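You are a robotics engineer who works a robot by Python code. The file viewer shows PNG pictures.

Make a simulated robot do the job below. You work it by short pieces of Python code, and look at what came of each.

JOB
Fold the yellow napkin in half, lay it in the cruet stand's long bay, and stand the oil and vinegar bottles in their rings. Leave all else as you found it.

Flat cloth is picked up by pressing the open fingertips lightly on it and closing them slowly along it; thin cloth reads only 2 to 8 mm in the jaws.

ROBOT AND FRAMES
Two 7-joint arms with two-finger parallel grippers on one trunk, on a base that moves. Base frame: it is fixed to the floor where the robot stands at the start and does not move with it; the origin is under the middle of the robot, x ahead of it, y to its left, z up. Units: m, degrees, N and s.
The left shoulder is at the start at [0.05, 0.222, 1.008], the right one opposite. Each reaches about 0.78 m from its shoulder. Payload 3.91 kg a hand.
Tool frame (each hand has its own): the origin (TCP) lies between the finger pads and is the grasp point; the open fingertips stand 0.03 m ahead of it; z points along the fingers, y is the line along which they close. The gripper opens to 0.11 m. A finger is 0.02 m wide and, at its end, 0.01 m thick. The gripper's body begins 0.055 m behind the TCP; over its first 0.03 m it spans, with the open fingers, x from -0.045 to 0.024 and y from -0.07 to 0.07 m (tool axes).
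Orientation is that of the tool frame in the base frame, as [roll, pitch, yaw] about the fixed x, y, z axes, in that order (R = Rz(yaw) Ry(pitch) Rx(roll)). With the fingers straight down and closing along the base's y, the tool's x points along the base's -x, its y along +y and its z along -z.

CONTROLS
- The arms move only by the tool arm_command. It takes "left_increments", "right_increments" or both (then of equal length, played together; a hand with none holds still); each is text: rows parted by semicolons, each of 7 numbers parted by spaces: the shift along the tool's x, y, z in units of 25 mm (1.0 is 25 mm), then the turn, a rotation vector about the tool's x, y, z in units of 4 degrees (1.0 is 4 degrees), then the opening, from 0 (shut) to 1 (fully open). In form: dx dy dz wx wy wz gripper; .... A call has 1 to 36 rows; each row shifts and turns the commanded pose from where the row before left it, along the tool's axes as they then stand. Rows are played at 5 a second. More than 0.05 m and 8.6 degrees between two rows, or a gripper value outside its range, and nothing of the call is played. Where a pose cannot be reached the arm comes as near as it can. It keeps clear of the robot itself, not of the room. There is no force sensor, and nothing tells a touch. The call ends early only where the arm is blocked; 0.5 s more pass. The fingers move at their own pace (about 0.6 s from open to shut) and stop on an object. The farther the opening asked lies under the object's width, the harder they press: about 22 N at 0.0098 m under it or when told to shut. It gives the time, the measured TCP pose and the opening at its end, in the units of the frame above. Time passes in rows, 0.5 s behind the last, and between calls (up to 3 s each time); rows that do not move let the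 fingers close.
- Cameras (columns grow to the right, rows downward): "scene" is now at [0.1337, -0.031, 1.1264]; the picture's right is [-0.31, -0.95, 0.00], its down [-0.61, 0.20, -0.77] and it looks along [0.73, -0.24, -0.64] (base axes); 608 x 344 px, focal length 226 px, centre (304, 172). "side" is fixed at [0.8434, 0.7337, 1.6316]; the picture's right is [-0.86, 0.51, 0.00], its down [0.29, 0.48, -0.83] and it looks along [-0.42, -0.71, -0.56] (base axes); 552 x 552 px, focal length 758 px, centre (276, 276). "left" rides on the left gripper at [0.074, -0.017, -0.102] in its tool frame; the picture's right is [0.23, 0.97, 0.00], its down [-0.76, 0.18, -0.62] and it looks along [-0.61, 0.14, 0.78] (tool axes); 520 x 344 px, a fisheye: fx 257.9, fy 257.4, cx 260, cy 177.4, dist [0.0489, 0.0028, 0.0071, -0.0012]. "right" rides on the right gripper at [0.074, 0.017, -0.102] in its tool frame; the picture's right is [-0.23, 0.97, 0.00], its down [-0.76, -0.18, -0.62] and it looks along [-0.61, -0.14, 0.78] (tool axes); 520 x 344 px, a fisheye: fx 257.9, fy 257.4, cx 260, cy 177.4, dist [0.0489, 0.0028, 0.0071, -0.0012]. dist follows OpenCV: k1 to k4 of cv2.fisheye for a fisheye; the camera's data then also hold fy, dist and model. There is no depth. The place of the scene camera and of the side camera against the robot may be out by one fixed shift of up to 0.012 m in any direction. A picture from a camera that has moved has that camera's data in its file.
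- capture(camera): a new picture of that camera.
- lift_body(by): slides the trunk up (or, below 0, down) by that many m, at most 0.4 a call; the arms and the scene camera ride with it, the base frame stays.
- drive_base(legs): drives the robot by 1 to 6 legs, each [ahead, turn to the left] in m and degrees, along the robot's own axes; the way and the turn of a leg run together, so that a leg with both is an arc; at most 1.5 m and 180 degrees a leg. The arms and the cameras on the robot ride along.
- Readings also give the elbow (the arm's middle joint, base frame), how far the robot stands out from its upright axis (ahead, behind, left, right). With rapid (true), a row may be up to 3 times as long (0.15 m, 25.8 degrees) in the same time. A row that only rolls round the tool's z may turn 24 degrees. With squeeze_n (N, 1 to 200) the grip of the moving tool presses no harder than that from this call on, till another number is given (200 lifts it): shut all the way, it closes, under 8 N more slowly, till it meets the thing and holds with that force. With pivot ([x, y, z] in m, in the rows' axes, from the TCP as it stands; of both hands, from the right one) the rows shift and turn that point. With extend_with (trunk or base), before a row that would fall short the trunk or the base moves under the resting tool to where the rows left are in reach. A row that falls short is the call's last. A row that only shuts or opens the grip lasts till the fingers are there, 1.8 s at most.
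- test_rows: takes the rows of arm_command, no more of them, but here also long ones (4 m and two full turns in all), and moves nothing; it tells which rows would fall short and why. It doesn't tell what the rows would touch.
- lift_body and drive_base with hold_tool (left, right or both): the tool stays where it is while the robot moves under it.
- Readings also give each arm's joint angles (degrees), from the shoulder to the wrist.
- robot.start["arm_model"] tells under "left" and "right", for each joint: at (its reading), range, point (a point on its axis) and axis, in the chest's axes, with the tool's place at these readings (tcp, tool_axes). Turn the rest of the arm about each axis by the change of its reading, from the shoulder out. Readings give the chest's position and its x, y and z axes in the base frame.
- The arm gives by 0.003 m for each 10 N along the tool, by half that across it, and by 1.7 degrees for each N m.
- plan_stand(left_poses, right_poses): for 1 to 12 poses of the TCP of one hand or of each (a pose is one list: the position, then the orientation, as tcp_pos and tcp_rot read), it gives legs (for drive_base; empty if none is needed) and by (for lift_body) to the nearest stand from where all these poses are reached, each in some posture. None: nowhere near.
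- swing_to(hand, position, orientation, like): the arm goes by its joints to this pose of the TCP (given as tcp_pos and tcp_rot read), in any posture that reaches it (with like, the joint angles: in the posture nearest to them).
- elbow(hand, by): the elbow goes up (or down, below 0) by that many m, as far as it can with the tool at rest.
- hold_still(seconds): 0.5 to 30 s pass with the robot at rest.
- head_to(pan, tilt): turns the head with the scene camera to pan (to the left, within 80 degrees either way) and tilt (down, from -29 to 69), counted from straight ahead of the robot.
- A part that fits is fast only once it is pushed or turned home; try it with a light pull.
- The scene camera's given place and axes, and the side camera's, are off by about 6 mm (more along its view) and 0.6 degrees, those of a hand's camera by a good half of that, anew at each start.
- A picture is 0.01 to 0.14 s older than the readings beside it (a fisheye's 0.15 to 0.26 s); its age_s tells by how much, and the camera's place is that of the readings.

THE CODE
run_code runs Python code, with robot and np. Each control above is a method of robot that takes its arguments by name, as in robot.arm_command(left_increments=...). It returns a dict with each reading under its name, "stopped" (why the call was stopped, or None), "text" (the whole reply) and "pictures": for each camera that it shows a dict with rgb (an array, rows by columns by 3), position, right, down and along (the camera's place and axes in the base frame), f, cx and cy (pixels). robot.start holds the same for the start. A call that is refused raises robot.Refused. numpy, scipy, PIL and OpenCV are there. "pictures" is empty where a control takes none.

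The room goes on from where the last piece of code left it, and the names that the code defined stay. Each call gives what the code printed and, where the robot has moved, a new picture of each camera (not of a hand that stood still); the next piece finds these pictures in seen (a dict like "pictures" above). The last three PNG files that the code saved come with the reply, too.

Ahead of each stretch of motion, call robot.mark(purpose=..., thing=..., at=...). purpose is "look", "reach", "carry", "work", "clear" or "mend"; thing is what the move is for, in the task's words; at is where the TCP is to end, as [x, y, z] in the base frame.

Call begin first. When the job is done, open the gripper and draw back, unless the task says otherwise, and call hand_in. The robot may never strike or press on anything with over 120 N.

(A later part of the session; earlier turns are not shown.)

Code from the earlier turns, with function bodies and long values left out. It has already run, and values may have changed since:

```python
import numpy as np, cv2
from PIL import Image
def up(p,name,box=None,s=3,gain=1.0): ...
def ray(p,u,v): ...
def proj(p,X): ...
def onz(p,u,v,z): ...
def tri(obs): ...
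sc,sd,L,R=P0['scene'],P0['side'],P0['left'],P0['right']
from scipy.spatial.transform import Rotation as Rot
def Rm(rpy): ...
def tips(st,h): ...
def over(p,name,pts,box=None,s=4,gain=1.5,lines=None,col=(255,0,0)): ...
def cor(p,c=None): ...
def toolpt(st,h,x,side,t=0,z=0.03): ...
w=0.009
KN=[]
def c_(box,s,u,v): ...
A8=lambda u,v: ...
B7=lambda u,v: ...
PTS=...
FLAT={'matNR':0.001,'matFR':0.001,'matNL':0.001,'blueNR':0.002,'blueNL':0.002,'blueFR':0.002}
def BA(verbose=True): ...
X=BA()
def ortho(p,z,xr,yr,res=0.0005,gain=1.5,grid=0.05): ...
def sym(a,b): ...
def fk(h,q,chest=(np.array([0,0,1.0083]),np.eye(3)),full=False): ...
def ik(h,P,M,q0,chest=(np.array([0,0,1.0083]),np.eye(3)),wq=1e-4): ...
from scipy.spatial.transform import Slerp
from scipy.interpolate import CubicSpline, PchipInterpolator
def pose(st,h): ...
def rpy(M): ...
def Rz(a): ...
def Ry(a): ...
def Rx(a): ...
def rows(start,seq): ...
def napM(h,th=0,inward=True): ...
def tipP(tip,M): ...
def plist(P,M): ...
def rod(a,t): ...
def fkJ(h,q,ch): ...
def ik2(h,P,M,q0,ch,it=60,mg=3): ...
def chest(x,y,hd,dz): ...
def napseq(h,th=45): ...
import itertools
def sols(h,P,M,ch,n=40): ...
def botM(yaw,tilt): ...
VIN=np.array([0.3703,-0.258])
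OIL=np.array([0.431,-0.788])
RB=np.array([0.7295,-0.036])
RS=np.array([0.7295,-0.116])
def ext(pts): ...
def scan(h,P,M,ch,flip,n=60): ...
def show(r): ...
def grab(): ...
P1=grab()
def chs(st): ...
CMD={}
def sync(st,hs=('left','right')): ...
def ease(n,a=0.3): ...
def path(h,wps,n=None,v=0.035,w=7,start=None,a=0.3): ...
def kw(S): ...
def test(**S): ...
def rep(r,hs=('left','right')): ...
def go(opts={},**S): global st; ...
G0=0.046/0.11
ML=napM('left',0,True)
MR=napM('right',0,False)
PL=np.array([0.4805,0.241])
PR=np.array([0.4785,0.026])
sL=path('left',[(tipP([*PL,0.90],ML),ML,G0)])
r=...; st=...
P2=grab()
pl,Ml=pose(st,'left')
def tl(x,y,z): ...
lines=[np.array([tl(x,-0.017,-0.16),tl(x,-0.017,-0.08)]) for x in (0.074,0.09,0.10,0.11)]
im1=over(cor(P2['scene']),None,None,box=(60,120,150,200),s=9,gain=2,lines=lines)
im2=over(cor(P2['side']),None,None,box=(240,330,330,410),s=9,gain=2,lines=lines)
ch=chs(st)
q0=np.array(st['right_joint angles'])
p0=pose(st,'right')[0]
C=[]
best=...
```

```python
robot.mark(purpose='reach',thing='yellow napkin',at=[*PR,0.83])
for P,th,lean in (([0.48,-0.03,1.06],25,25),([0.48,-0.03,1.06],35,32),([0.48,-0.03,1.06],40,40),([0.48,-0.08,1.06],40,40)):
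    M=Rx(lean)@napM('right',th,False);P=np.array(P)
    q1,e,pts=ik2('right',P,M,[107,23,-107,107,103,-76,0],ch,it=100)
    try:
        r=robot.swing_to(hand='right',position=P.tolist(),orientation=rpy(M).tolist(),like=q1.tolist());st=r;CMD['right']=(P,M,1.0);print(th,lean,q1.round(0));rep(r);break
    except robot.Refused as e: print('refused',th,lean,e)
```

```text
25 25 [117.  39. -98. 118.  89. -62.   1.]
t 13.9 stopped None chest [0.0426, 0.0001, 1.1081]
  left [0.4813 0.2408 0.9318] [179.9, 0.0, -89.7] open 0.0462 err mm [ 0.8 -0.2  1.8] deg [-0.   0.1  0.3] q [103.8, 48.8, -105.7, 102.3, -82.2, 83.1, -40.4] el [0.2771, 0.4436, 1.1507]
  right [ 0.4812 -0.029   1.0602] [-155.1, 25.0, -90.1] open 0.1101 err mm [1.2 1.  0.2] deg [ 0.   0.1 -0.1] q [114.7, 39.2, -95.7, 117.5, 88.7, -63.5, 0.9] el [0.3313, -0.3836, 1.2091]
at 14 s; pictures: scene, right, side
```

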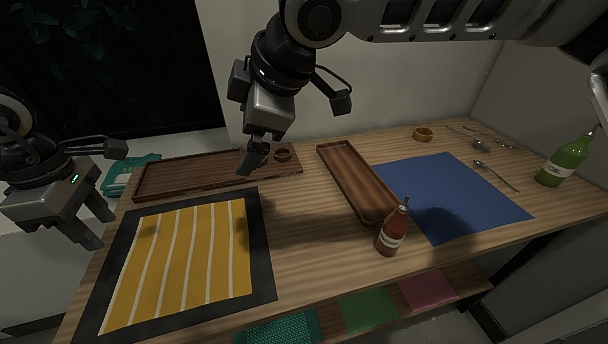

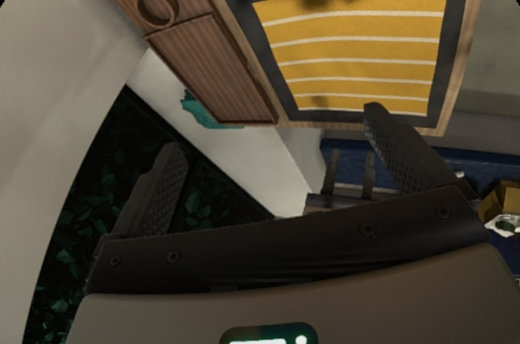

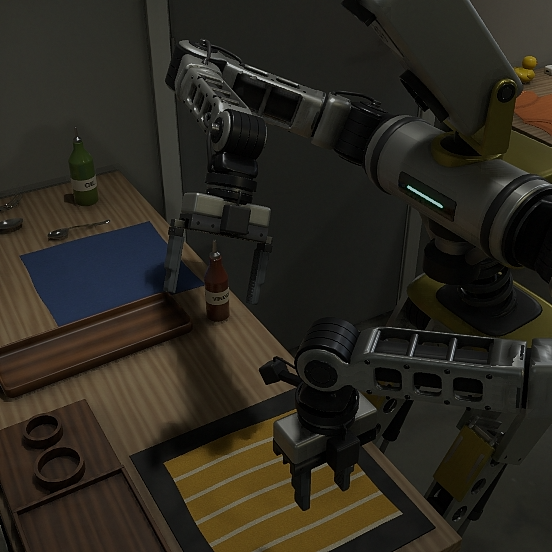

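```python
def both(dx,dy,z,th,g,sp=0):
    o={}
    for h,P,inw,s in (('left',PL,True,1),('right',PR,False,-1)):
        M=napM(h,th,inw);o[h]=(tipP([dx if dx else P[0],P[1]+dy+s*sp,z],M),M,g)
    return o
Wp=[both(0,0,0.83,0,G0),both(0,0,0.802,0,G0),both(0,0,0.94,0,0),both(0.62,0.005,0.96,30,0),both(0.775,0.008,0.93,55,0),both(0.77,0.008,0.90,55,0),both(0.695,0.008,0.826,48,0)]
test(left=[w['left'] for w in Wp],right=[w['right'] for w in Wp])
H=both(0,0,0.825,0,G0)
sR=path('right',[(tipP([*PR,0.90],MR),MR,G0),H['right']],n=13)
sL=path('left',[H['left']],n=13)
test(left=sL,right=sR)
robot.mark(purpose='reach',thing='yellow napkin',at=[*PR,0.83])
r=go(left=sL,right=sR)
```

```text
every row is in reach
every row is in reach
t 16.7 stopped None chest [0.043, 0.0002, 1.109]
  left [0.4809 0.2418 0.8562] [179.9, 0.0, -89.7] open 0.0462 err mm [0.4 0.8 1.2] deg [-0.   0.1  0.3] q [96.1, 47.7, -110.2, 101.1, -88.9, 73.9, -39.6] el [0.2882, 0.4429, 1.1245]
  right [0.479  0.027  0.8554] [-179.7, -0.2, -90.1] open 0.0457 err mm [0.5 1.  0.4] deg [-0.2 -0.3 -0.1] q [95.6, 9.3, -109.4, 86.3, 96.8, -72.1, -12.5] el [0.3999, -0.2358, 1.1325]
at 17 s; pictures: scene, right, left, side
```

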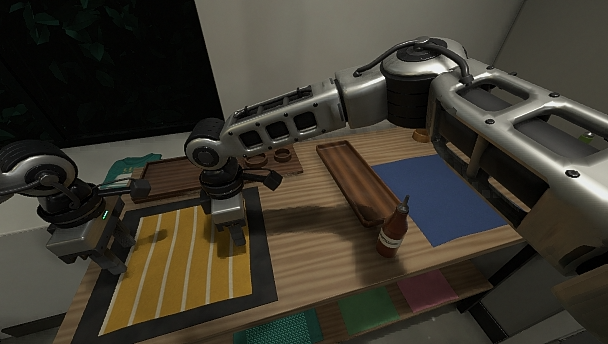

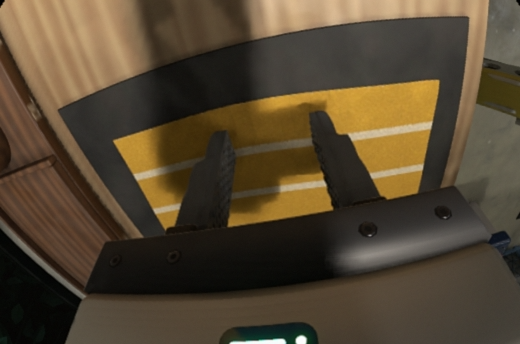

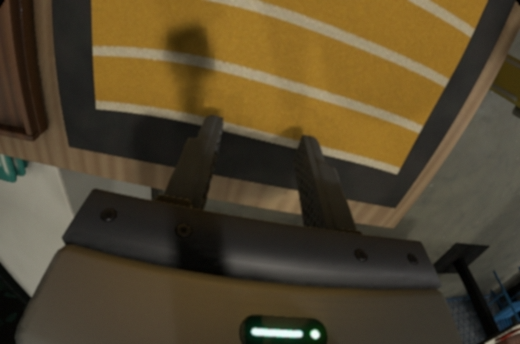

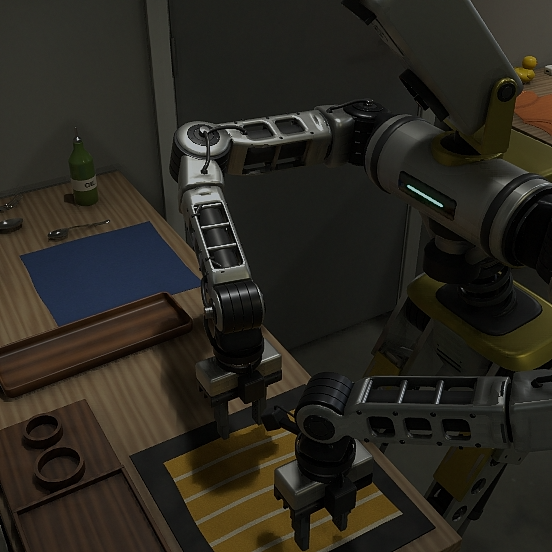

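```python
P3=grab();st3=st
def refine(p,u,v,win=4):
    g=cv2.cvtColor(p['rgb'],cv2.COLOR_RGB2GRAY).astype(np.float32)
    c=np.array([[[u-.5,v-.5]]],np.float32)
    cv2.cornerSubPix(g,c,(win,win),(-1,-1),(3,50,0.01));return float(c[0,0,0]+.5),float(c[0,0,1]+.5)
X['napFL']=np.array([0.600,0.255,0.803]);X['matFL']=np.array([0.634,0.295,0.8])
ks=['napNR','napFR','napNL','napFL','matNR','matFR','matNL','matFL']
over(cor(P3['left']),'a.png',np.array([X[k] for k in ks]),box=(0,40,520,260),s=3.5)
over(cor(P3['right']),'b.png',np.array([X[k] for k in ks]),box=(0,0,520,220),s=3.5)
ims=[ortho(cor(P3[k]),0.803,(0.32,0.64),yr,res=0.0003,grid=0.02) for k,yr in (('left',(0.15,0.31)),('right',(-0.04,0.12)))]
Image.fromarray(np.hstack(ims)).save('c.png')
```

```text
at 17 s; pictures: a.png, b.png, c.png
```

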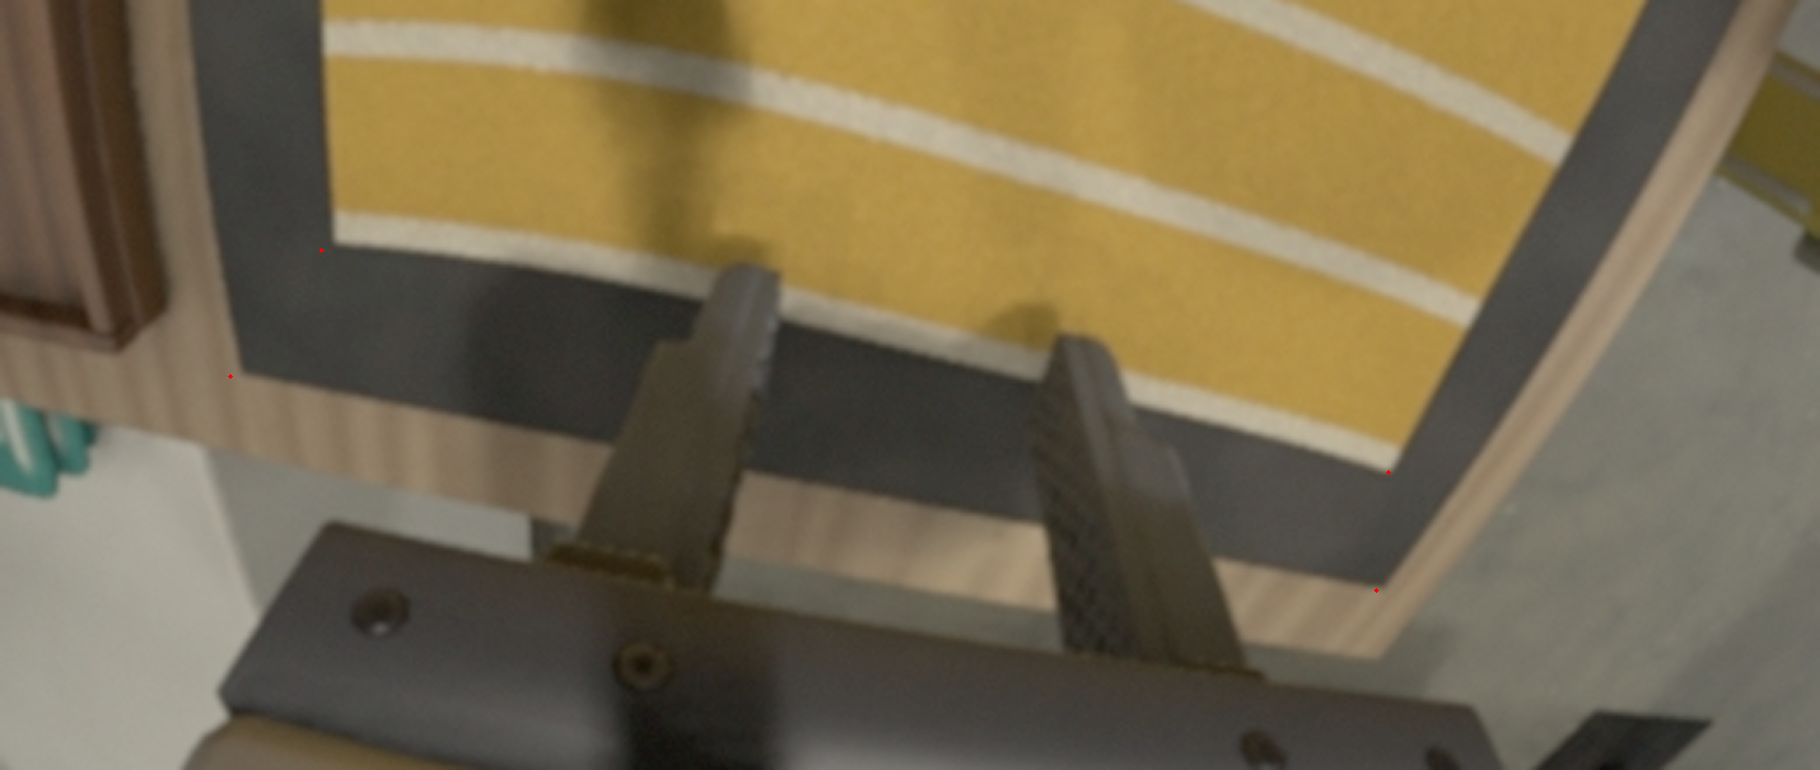

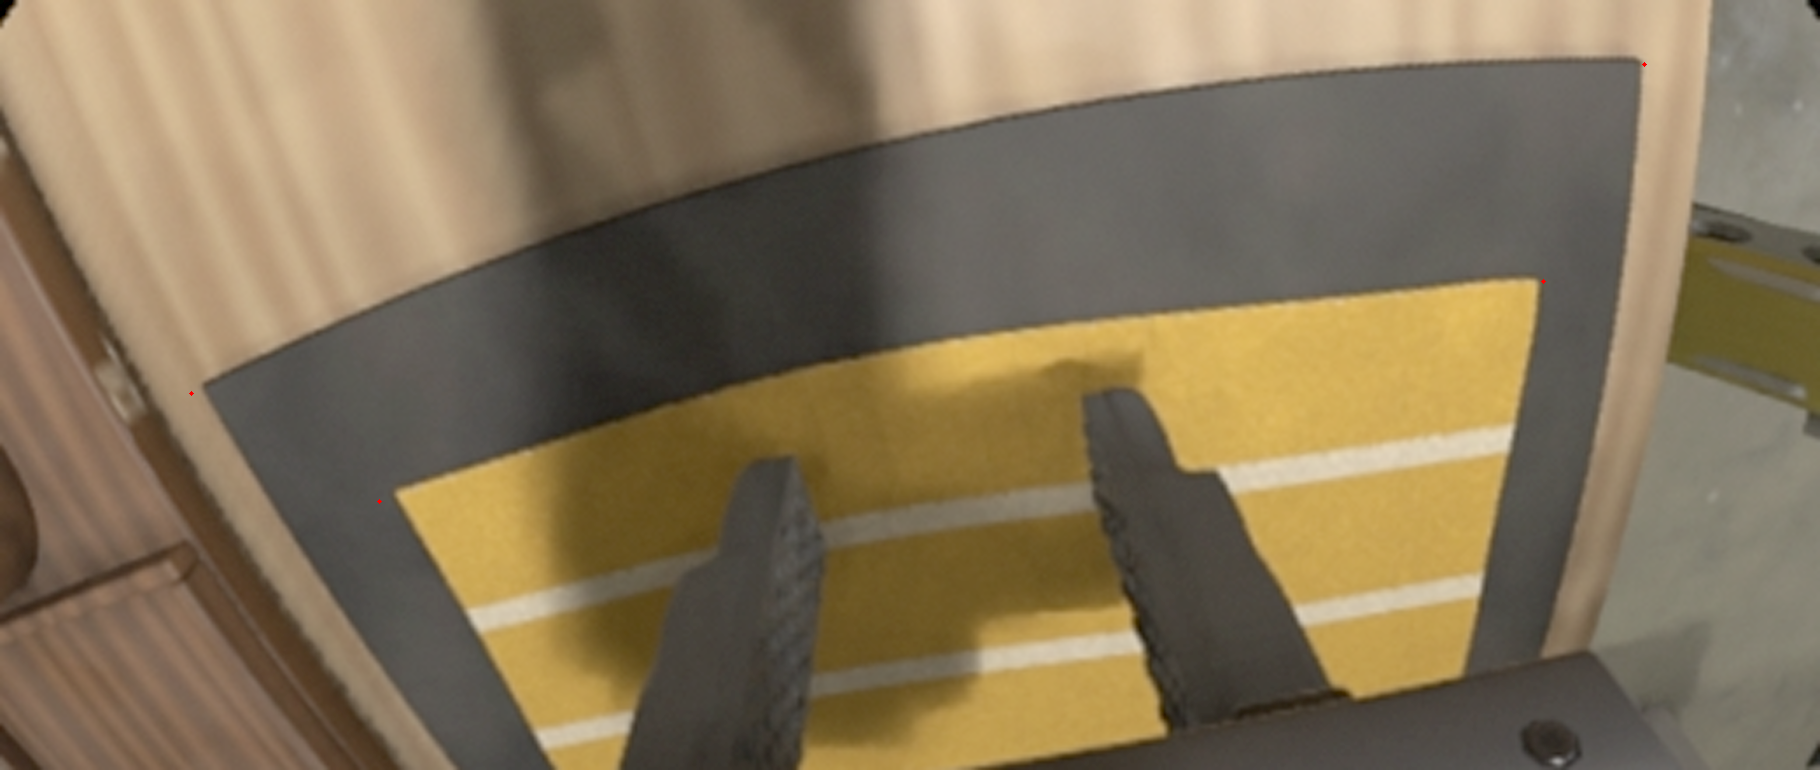

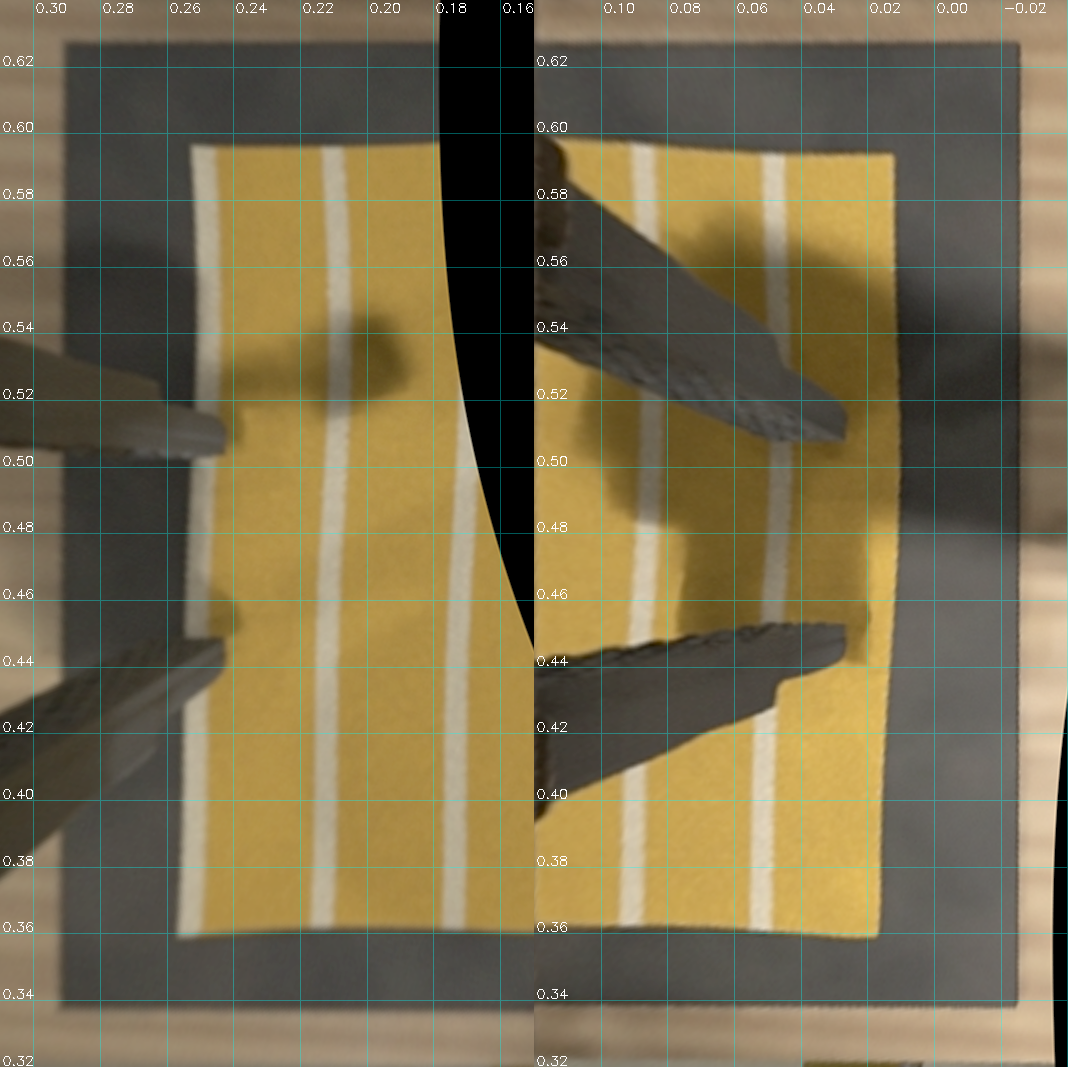

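```python
l3=lambda u,v:(P3['left'],u/3.5,40+v/3.5); r3=lambda u,v:(P3['right'],u/3.5,v/3.5)
PTS['napFL']=[(sc,325/3,537/3),l3(334,243)];PTS['matFL']=[(sc,279/3,523/3),l3(241,371)];FLAT['matFL']=0.001
PTS['napNL'].append(l3(1391,472));PTS['matNL'].append(l3(1380,587))
PTS['napNR'].append(r3(1539,278));PTS['matNR'].append(r3(1641,58));PTS['napFR'].append(r3(394,492));PTS['matFR'].append(r3(202,385))
for (h,pp,f,x,s_,u,v) in (('left',P3['left'],l3,w,-1,779,272),('left',P3['left'],l3,w,1,1060,335),('right',P3['right'],r3,w,-1,794,456),('right',P3['right'],r3,-w,-1,827,548),('right',P3['right'],r3,w,1,1082,394)):
    KN.append((*f(u,v),toolpt(st3,h,x,s_),1))
X=BA(False)
tiles=[]
for pp in (P1['left'],P1['right'],P1['scene'],P2['left']):
    row=[]
    for k in ks:
        u,v=proj(cor(pp),X[k])[0];ok=8<u<pp['rgb'].shape[1]-8 and 8<v<pp['rgb'].shape[0]-8
        t=np.zeros((160,160,3),np.uint8)
        if ok:
            u2,v2=refine(pp,u,v,4);b=(int(u)-8,int(v)-8,int(u)+8,int(v)+8);t=over(cor(pp),None,X[k][None],box=b,s=10);cv2.circle(t,(int((u2-b[0])*10),int((v2-b[1])*10)),2,(0,255,0),-1)
        row.append(t)
    tiles.append(np.hstack(row))
Image.fromarray(np.vstack(tiles)).save('a.png')
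X=BA()
```

```text
cost 34.18521442551872 ztable 0.798114583263157 0.0009211099577026319
scene [ 0.004   0.0049 -0.0044] [-0.2366 -0.1613  0.0441]
side [ 0.0036 -0.0024  0.0015] [-0.1233  0.164   0.002 ]
left [ 0.0003  0.0008 -0.0011] [ 0.2241  0.111  -0.1865]
right [-0.0059  0.0011  0.003 ] [0.106  0.0848 0.0547]
matNR [ 0.3345 -0.0241  0.7996] [0.0006 0.0005 0.0009] [[0.2, 0.1], [-0.5, 0.3], [-0.2, -0.4], [0.0, -0.1], [0.1, 0.3]]
napNR [0.357  0.0177 0.8012] [0.0006 0.0005 0.001 ] [[-0.0, 0.3], [-0.7, 0.2], [0.1, 0.1], [0.5, 0.3], [0.4, -0.2]]
napFR [0.5976 0.0131 0.8012] [0.0009 0.0006 0.001 ] [[0.0, 0.3], [0.2, 0.0], [0.4, -0.7], [-1.2, 0.1]]
matFR [ 0.6334 -0.0247  0.7988] [0.0009 0.0007 0.0009] [[0.1, 0.1], [0.4, 0.1], [-0.8, 0.7], [-0.1, 0.1]]
matNL [0.335  0.2954 0.799 ] [0.0008 0.0007 0.0009] [[0.3, -0.1], [0.1, -0.0], [0.6, -0.3], [-0.1, 0.4]]
napNL [0.3585 0.257  0.8022] [0.0007 0.0006 0.001 ] [[-0.1, -0.1], [0.2, 0.0], [-0.1, 0.1], [0.0, -0.3]]
blueNR [ 0.3455 -0.6364  0.7997] [0.0013 0.0021 0.0012] [[-0.1, -0.1], [0.1, -0.2], [-0.1, -0.0]]
blueNL [ 0.3456 -0.3587  0.8006] [0.0013 0.0016 0.0014] [[-0.4, 0.2], [-0.8, -0.1]]
blueFR [ 0.6252 -0.6397  0.7999] [0.0017 0.0023 0.0013] [[0.0, -0.3], [0.1, 0.0]]
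vintip [ 0.3703 -0.259   0.9588] [0.0009 0.0013 0.0009] [[0.7, -0.0], [-0.4, 0.2], [1.1, -0.1]]
oiltip [ 0.4314 -0.79    0.9798] [0.0015 0.0029 0.0013] [[0.1, 0.1], [-0.0, -0.1], [0.3, 0.1]]
standNR [ 0.6523 -0.1588  0.8121] [0.0011 0.0013 0.0015] [[0.1, -0.1], [0.0, 0.1]]
bayNR [0.6525 0.0044 0.8196] [0.001  0.0011 0.0014] [[-0.1, 0.2], [-0.1, -0.1]]
bayFR [0.8048 0.0055 0.8196] [0.0012 0.0013 0.0016] [[-0.1, 0.1], [-0.0, -0.1]]
pinkNR [ 0.3433 -0.6825  0.3091] [0.0036 0.008  0.0116] [[-0.1, -0.1], [-0.2, -0.3]]
greenNL [ 0.3444 -0.235   0.3171] [0.003  0.0022 0.0098] [[-0.0, -0.0], [-0.1, -0.1]]
tealNR [ 0.36   -0.1453  0.3062] [0.0035 0.0018 0.011 ] [[0.1, 0.1], [0.2, 0.5]]
napFL [0.5966 0.2525 0.8044] [0.0024 0.0019 0.003 ] [[-0.0, 0.0], [-0.0, -0.0]]
matFL [0.6318 0.2938 0.7993] [0.0016 0.0014 0.0014] [[0.1, 0.2], [-0.1, 0.1]]
[[1.9, -0.4], [1.8, 0.2], [0.2, -0.3], [0.6, -0.6], [1.1, -1.0], [0.4, -1.7], [-1.4, -0.6], [-1.4, -1.0], [-0.5, -1.8], [-0.3, -2.1], [-0.7, -0.7], [0.4, 0.6], [-1.5, 0.0], [0.4, 0.2], [0.7, -0.1], [0.2, -0.5], [-0.8, -0.4], [-0.4, -0.8], [0.3, 0.2], [-0.2, 0.0], [-0.9, 1.9], [-2.8, 0.4], [1.2, 1.5], [0.3, 0.5], [-1.9, 3.1]]
at 17 s; pictures: a.png
```

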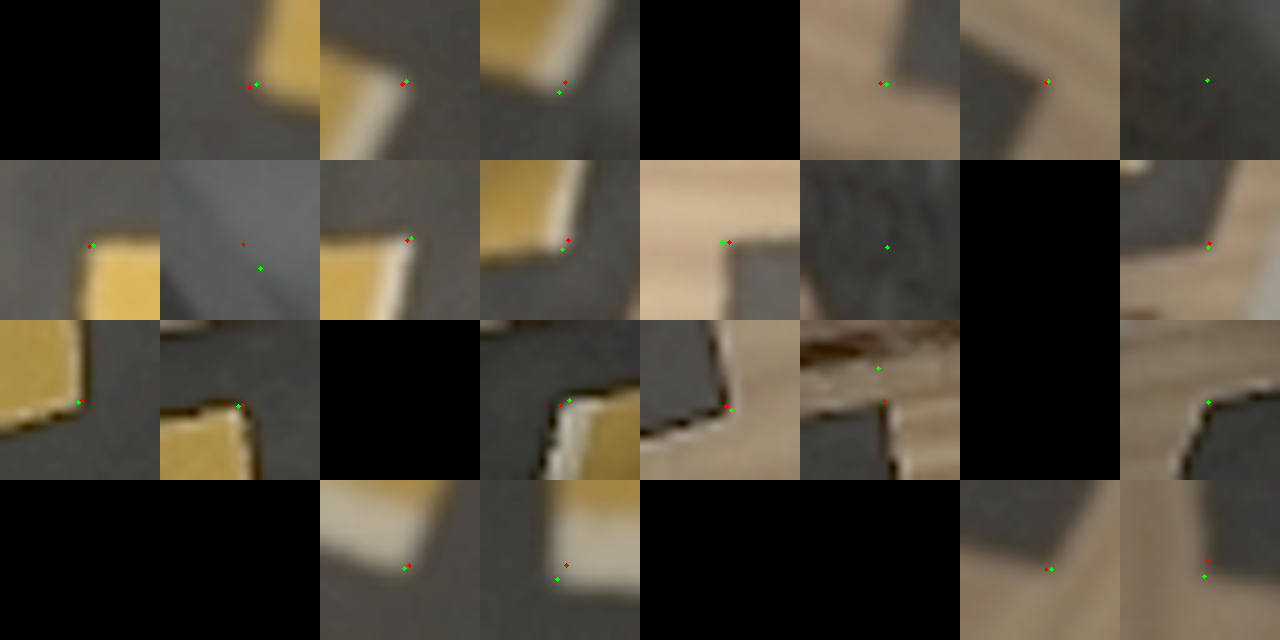

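```python
PL=np.array([0.478,0.240]);PR=np.array([0.4765,0.025])
H=both(0,0,0.799,0,G0)
robot.mark(purpose='reach',thing='yellow napkin',at=[*PL,0.829])
r=go(left=path('left',[H['left']],n=5),right=path('right',[H['right']],n=5))
```

```text
t 17.9 stopped None chest [0.0407, -0.0006, 1.1093]
  left [0.4779 0.2396 0.8343] [-179.9, 0.1, -89.7] open 0.0461 err mm [-0.1 -0.4  5.3] deg [ 0.1 -0.1  0.3] q [93.5, 47.1, -111.0, 100.8, -91.2, 71.5, -38.7] el [0.292, 0.436, 1.1151]
  right [0.4775 0.0246 0.834 ] [-179.6, -0.1, -90.1] open 0.0456 err mm [ 1.  -0.4  5. ] deg [-0.1 -0.4 -0.1] q [93.2, 9.2, -110.5, 85.9, 94.6, -70.3, -12.1] el [0.4004, -0.2356, 1.1178]
at 18 s; pictures: scene, right, left, side
```

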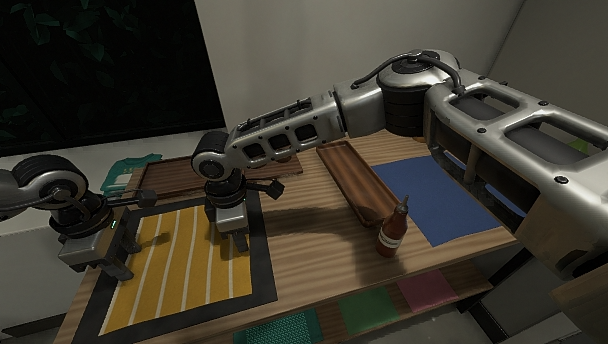

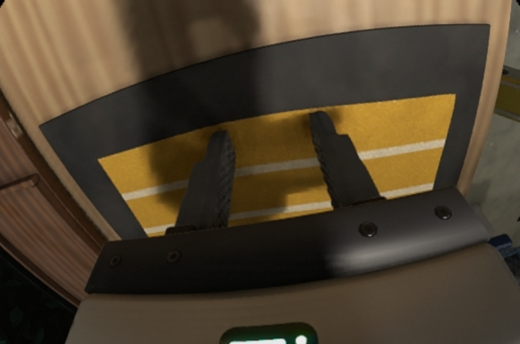

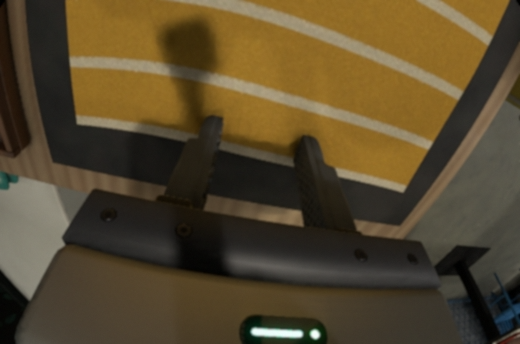

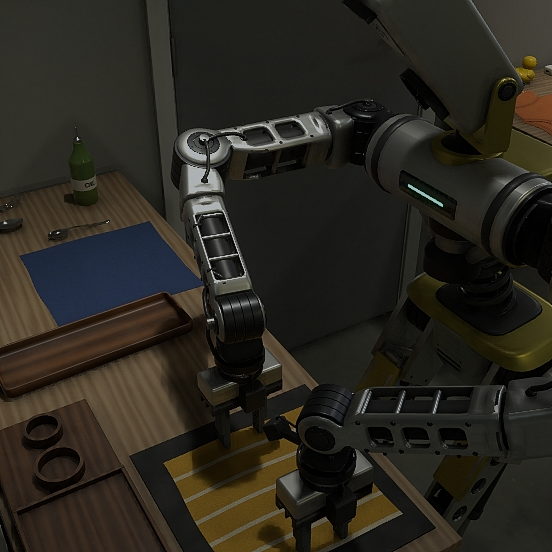

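```python
P4=grab()
S={}
for h in ('left','right'):
    P,M,g=CMD[h];P=P+[0,0,0.0018]
    S[h]=[(P,M,float(x)) for x in np.linspace(G0,0,11)[1:]]+[(P,M,0.0)]
robot.mark(purpose='work',thing='yellow napkin',at=[*PL,0.832])
r=go(**S)
```

```text
t 21.2 stopped None chest [0.041, -0.0004, 1.1088]
  left [0.4777 0.2392 0.8343] [-179.8, 0.1, -89.8] open 0.0019 err mm [-0.3 -0.8  3.5] deg [ 0.1 -0.2  0.2] q [93.5, 47.2, -110.9, 101.1, -91.4, 71.5, -38.6] el [0.2916, 0.4406, 1.1146]
  right [0.477  0.0261 0.8346] [-179.8, 0.2, -90.0] open 0.0023 err mm [0.5 1.1 3.8] deg [ 0.2 -0.2 -0. ] q [93.2, 9.3, -110.3, 86.2, 94.6, -70.3, -12.1] el [0.396, -0.2344, 1.1198]
at 21 s; pictures: scene, right, left, side
```

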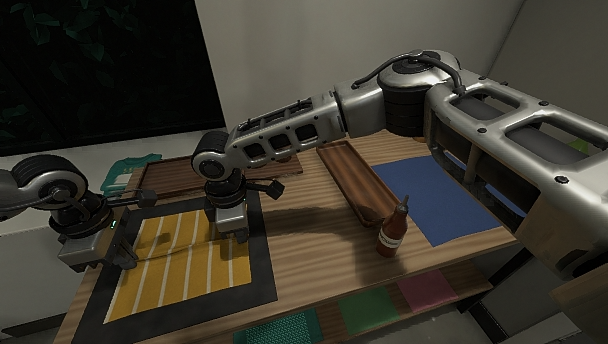

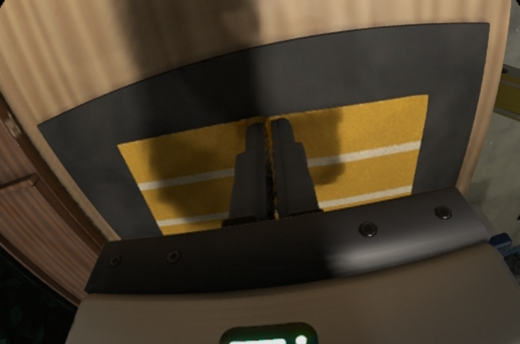

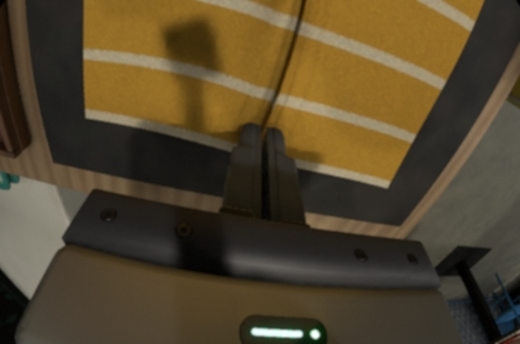

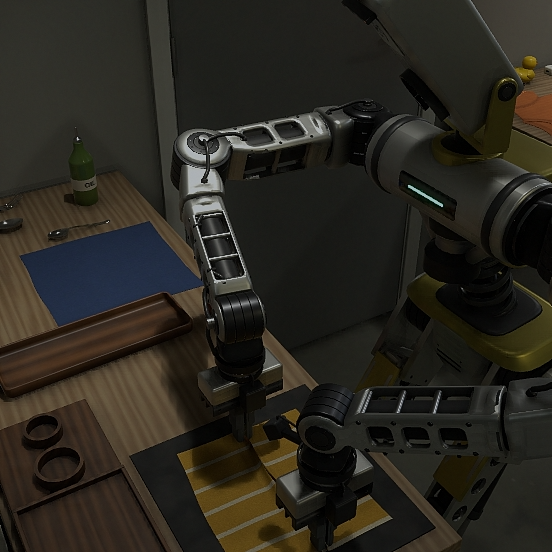

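```python
P5=grab()
ims=[ortho(cor(P5[k]),0.802,(0.34,0.62),yr,res=0.0003,grid=0.02) for k,yr in (('left',(0.13,0.29)),('right',(-0.02,0.12)))]
Image.fromarray(np.hstack(ims)).save('c.png')
H=both(0,0,0.935,0,0)
robot.mark(purpose='work',thing='yellow napkin',at=[*PL,0.965])
r=go(left=path('left',[H['left']],n=12),right=path('right',[H['right']],n=12))
```

```text
t 24.1 stopped None chest [0.0426, -0.0003, 1.1093]
  left [0.4765 0.2403 0.9649] [-179.9, 0.0, -89.9] open 0.0019 err mm [-1.5  0.3 -0.1] deg [ 0.  -0.1  0.1] q [107.2, 49.4, -103.5, 102.9, -79.3, 87.2, -40.4] el [0.2755, 0.4484, 1.1634]
  right [0.4765 0.0258 0.9658] [-179.9, -0.2, -90.0] open 0.0023 err mm [0.  0.8 0.8] deg [-0.2 -0.1  0. ] q [106.6, 11.5, -102.1, 87.9, 106.6, -82.4, -14.0] el [0.388, -0.2451, 1.1894]
at 24 s; pictures: scene, right, left, side, c.png
```

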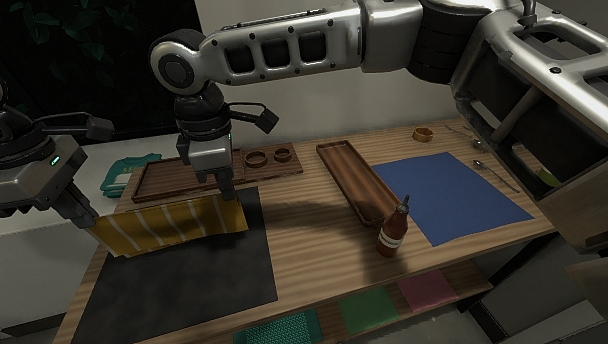

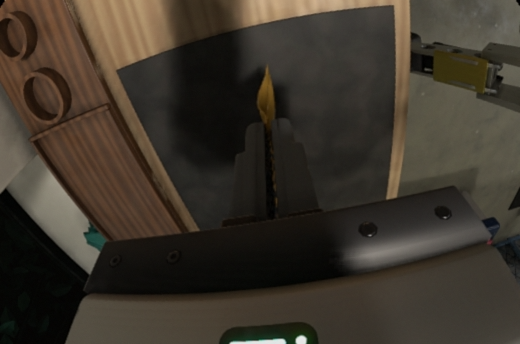

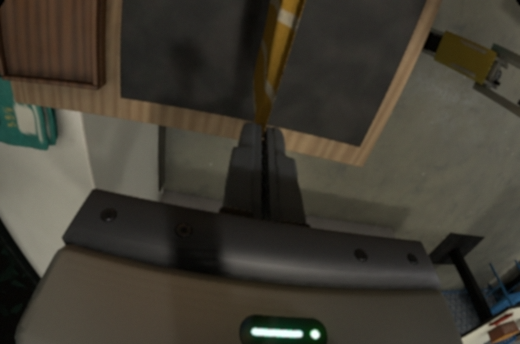

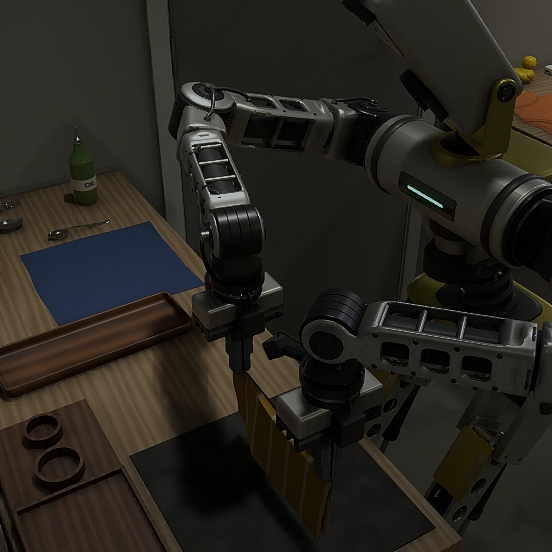

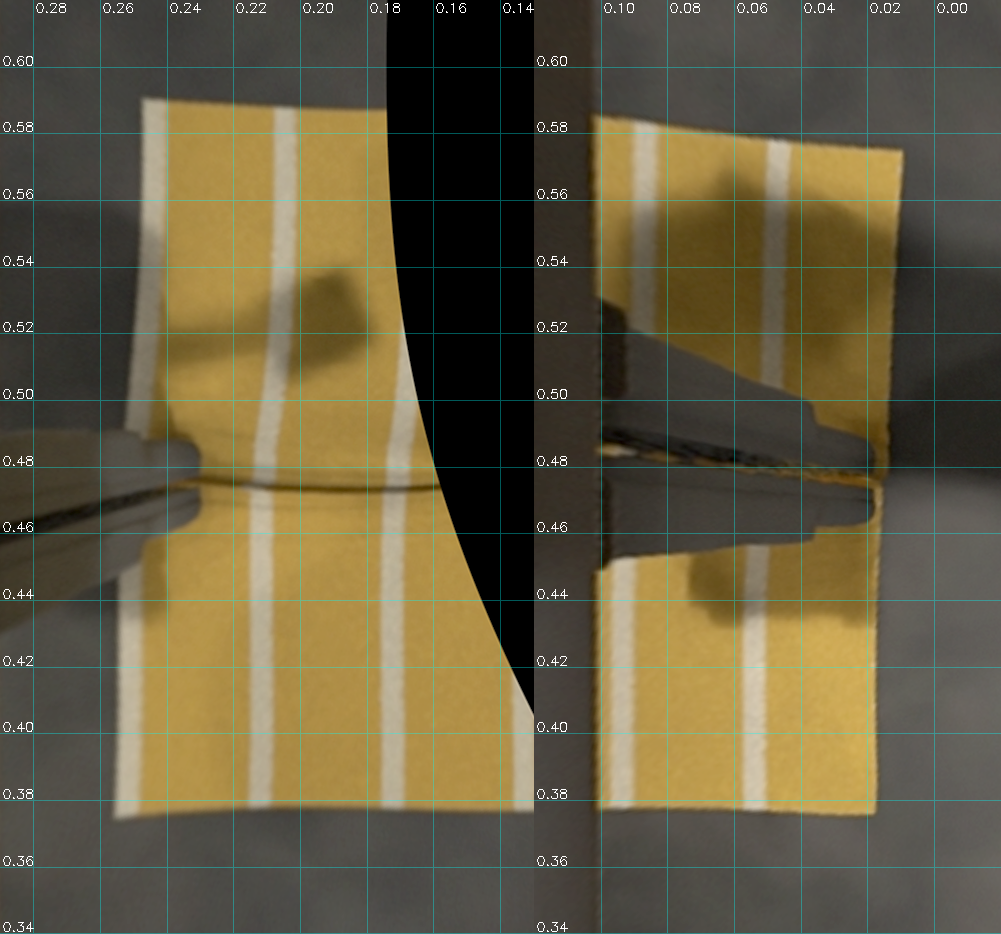

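```python
P6=grab()
def plane(p,O,U,V,nu,nv,res,gain=1.8,grid=0.02):
    a=np.arange(nu)*res;b=np.arange(nv)*res
    G=O+a[None,:,None]*np.array(U)+b[:,None,None]*np.array(V)
    uv=(proj(p,G.reshape(-1,3))-0.5).reshape(nv,nu,2).astype(np.float32)
    im=cv2.remap(p['rgb'],uv[...,0],uv[...,1],cv2.INTER_CUBIC);im=(255*(im/255.)**(1/gain)).astype(np.uint8).copy();ov=im.copy()
    iu=np.argmax(np.abs(U));iv=np.argmax(np.abs(V));k=int(round(grid/res))
    for c in range(0,nu,k): cv2.line(ov,(c,0),(c,nv),(0,255,255),1);[cv2.putText(t,'%.2f'%G[0,c,iu],(c+2,12),0,0.4,(255,255,255),1) for t in(im,ov)]
    for c in range(0,nv,k): cv2.line(ov,(0,c),(nu,c),(0,255,255),1);[cv2.putText(t,'%.2f'%G[c,0,iv],(2,c-2),0,0.4,(255,255,255),1) for t in(im,ov)]
    return cv2.addWeighted(im,.65,ov,.35,0)
ims=[plane(cor(P6[k]),np.array([0.4765,0.28,0.98]),[0,-1,0],[0,0,-1],750,450,0.0004) for k in ('scene','side')]
Image.fromarray(np.hstack(ims)).save('a.png')
im1=over(cor(P6['scene']),None,None,box=(70,170,260,270),s=6,gain=2)
over(cor(P6['side']),'c.png',None,box=(210,350,370,552),s=6,gain=2.2)
Image.fromarray(im1).save('b.png')
```

```text
at 24 s; pictures: a.png, c.png, b.png
```

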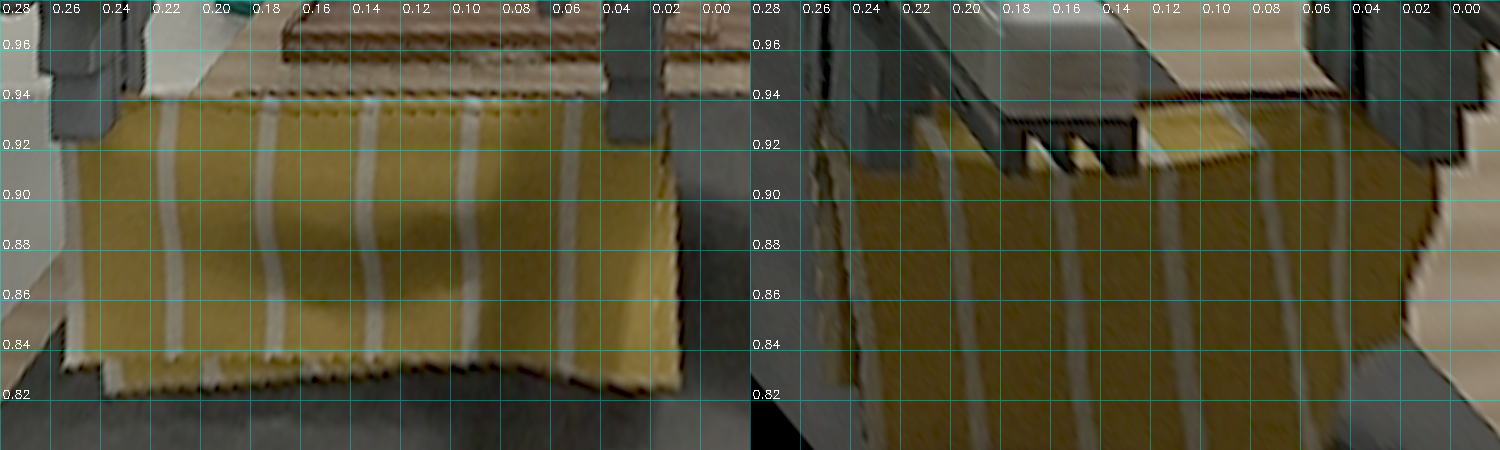

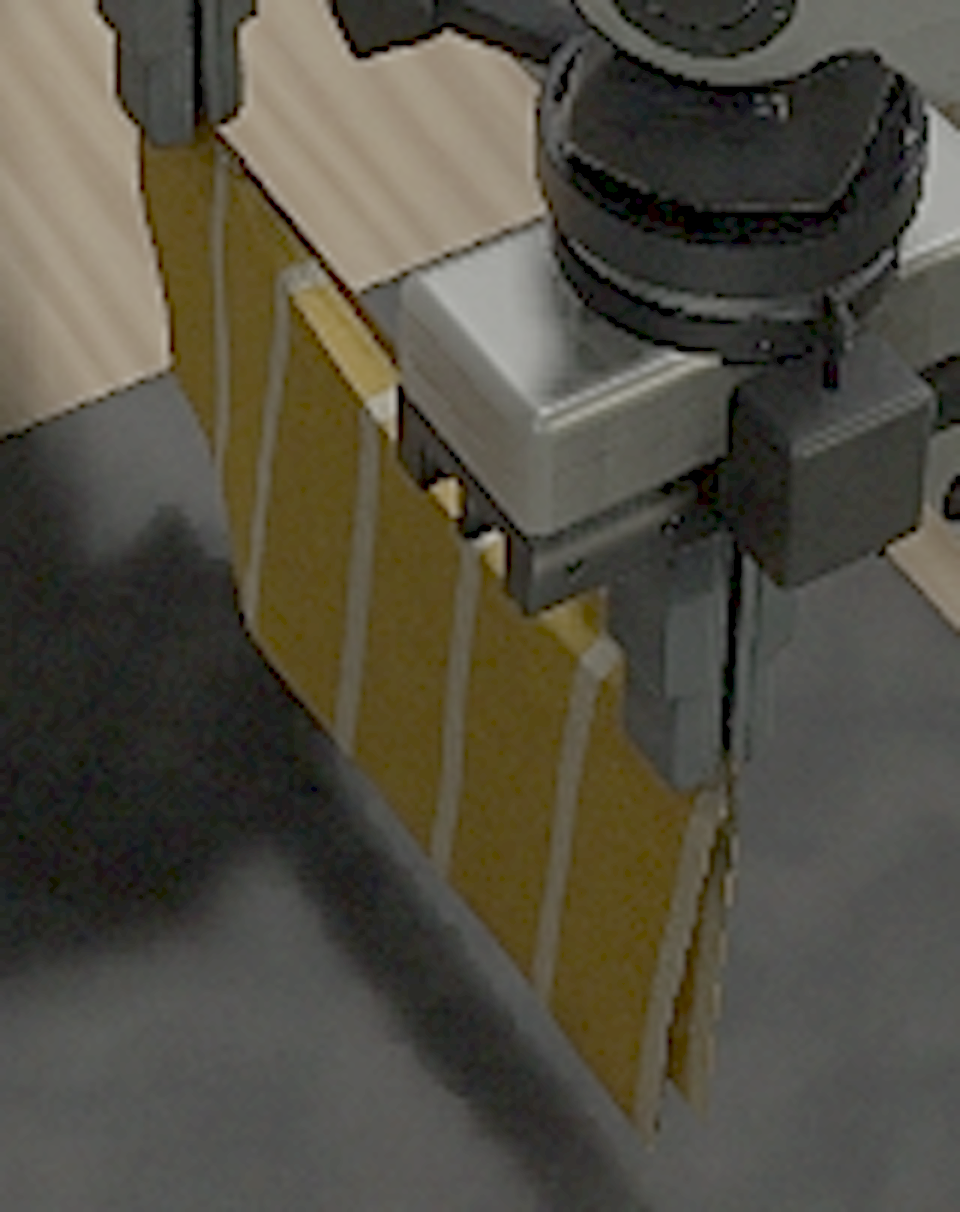

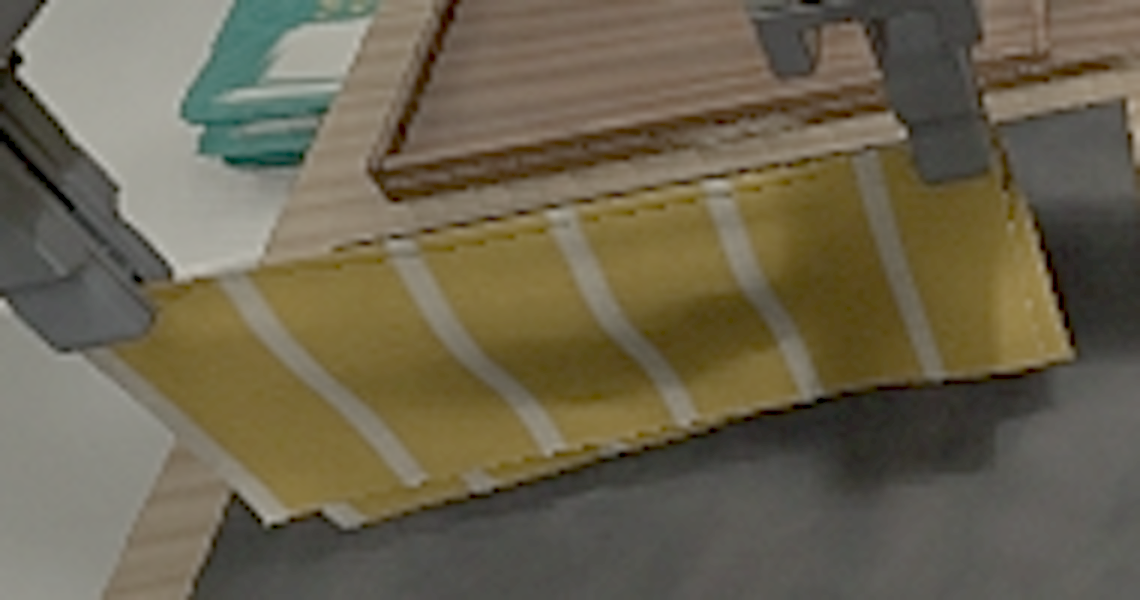

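```python
s6,d6=cor(P6['scene']),cor(P6['side'])
print('farL',tri([(s6,70+355/6,170+528/6),(d6,210+650/6,350+1142/6)]))
print('nearL',tri([(s6,70+272/6,170+525/6),(d6,210+705/6,350+1115/6)]))
print('nearR',tri([(s6,70+1074/6,170+355/6),(cor(P6['right']),267,64)]))
ims=[ortho(cor(p),0.820,(0.63,0.83),(-0.16,0.31),res=0.0004,grid=0.02,gain=1.8) for p in (P6['left'],P6['right'],P1['left'])]
Image.fromarray(np.vstack(ims)).save('a.png')
over(cor(P6['right']),'b.png',None,box=(0,0,330,250),s=5)
```

```text
farL (array([0.4832, 0.2412, 0.8131]), [array([-0.,  0.]), array([-0., -0.])])
nearL (array([0.4775, 0.2535, 0.8322]), [array([ 0.4, -0.3]), array([0.6, 0.1])])
nearR (array([0.4728, 0.008 , 0.8319]), [array([-0.2, -0. ]), array([-0. , -0.4])])
at 24 s; pictures: a.png, b.png
```

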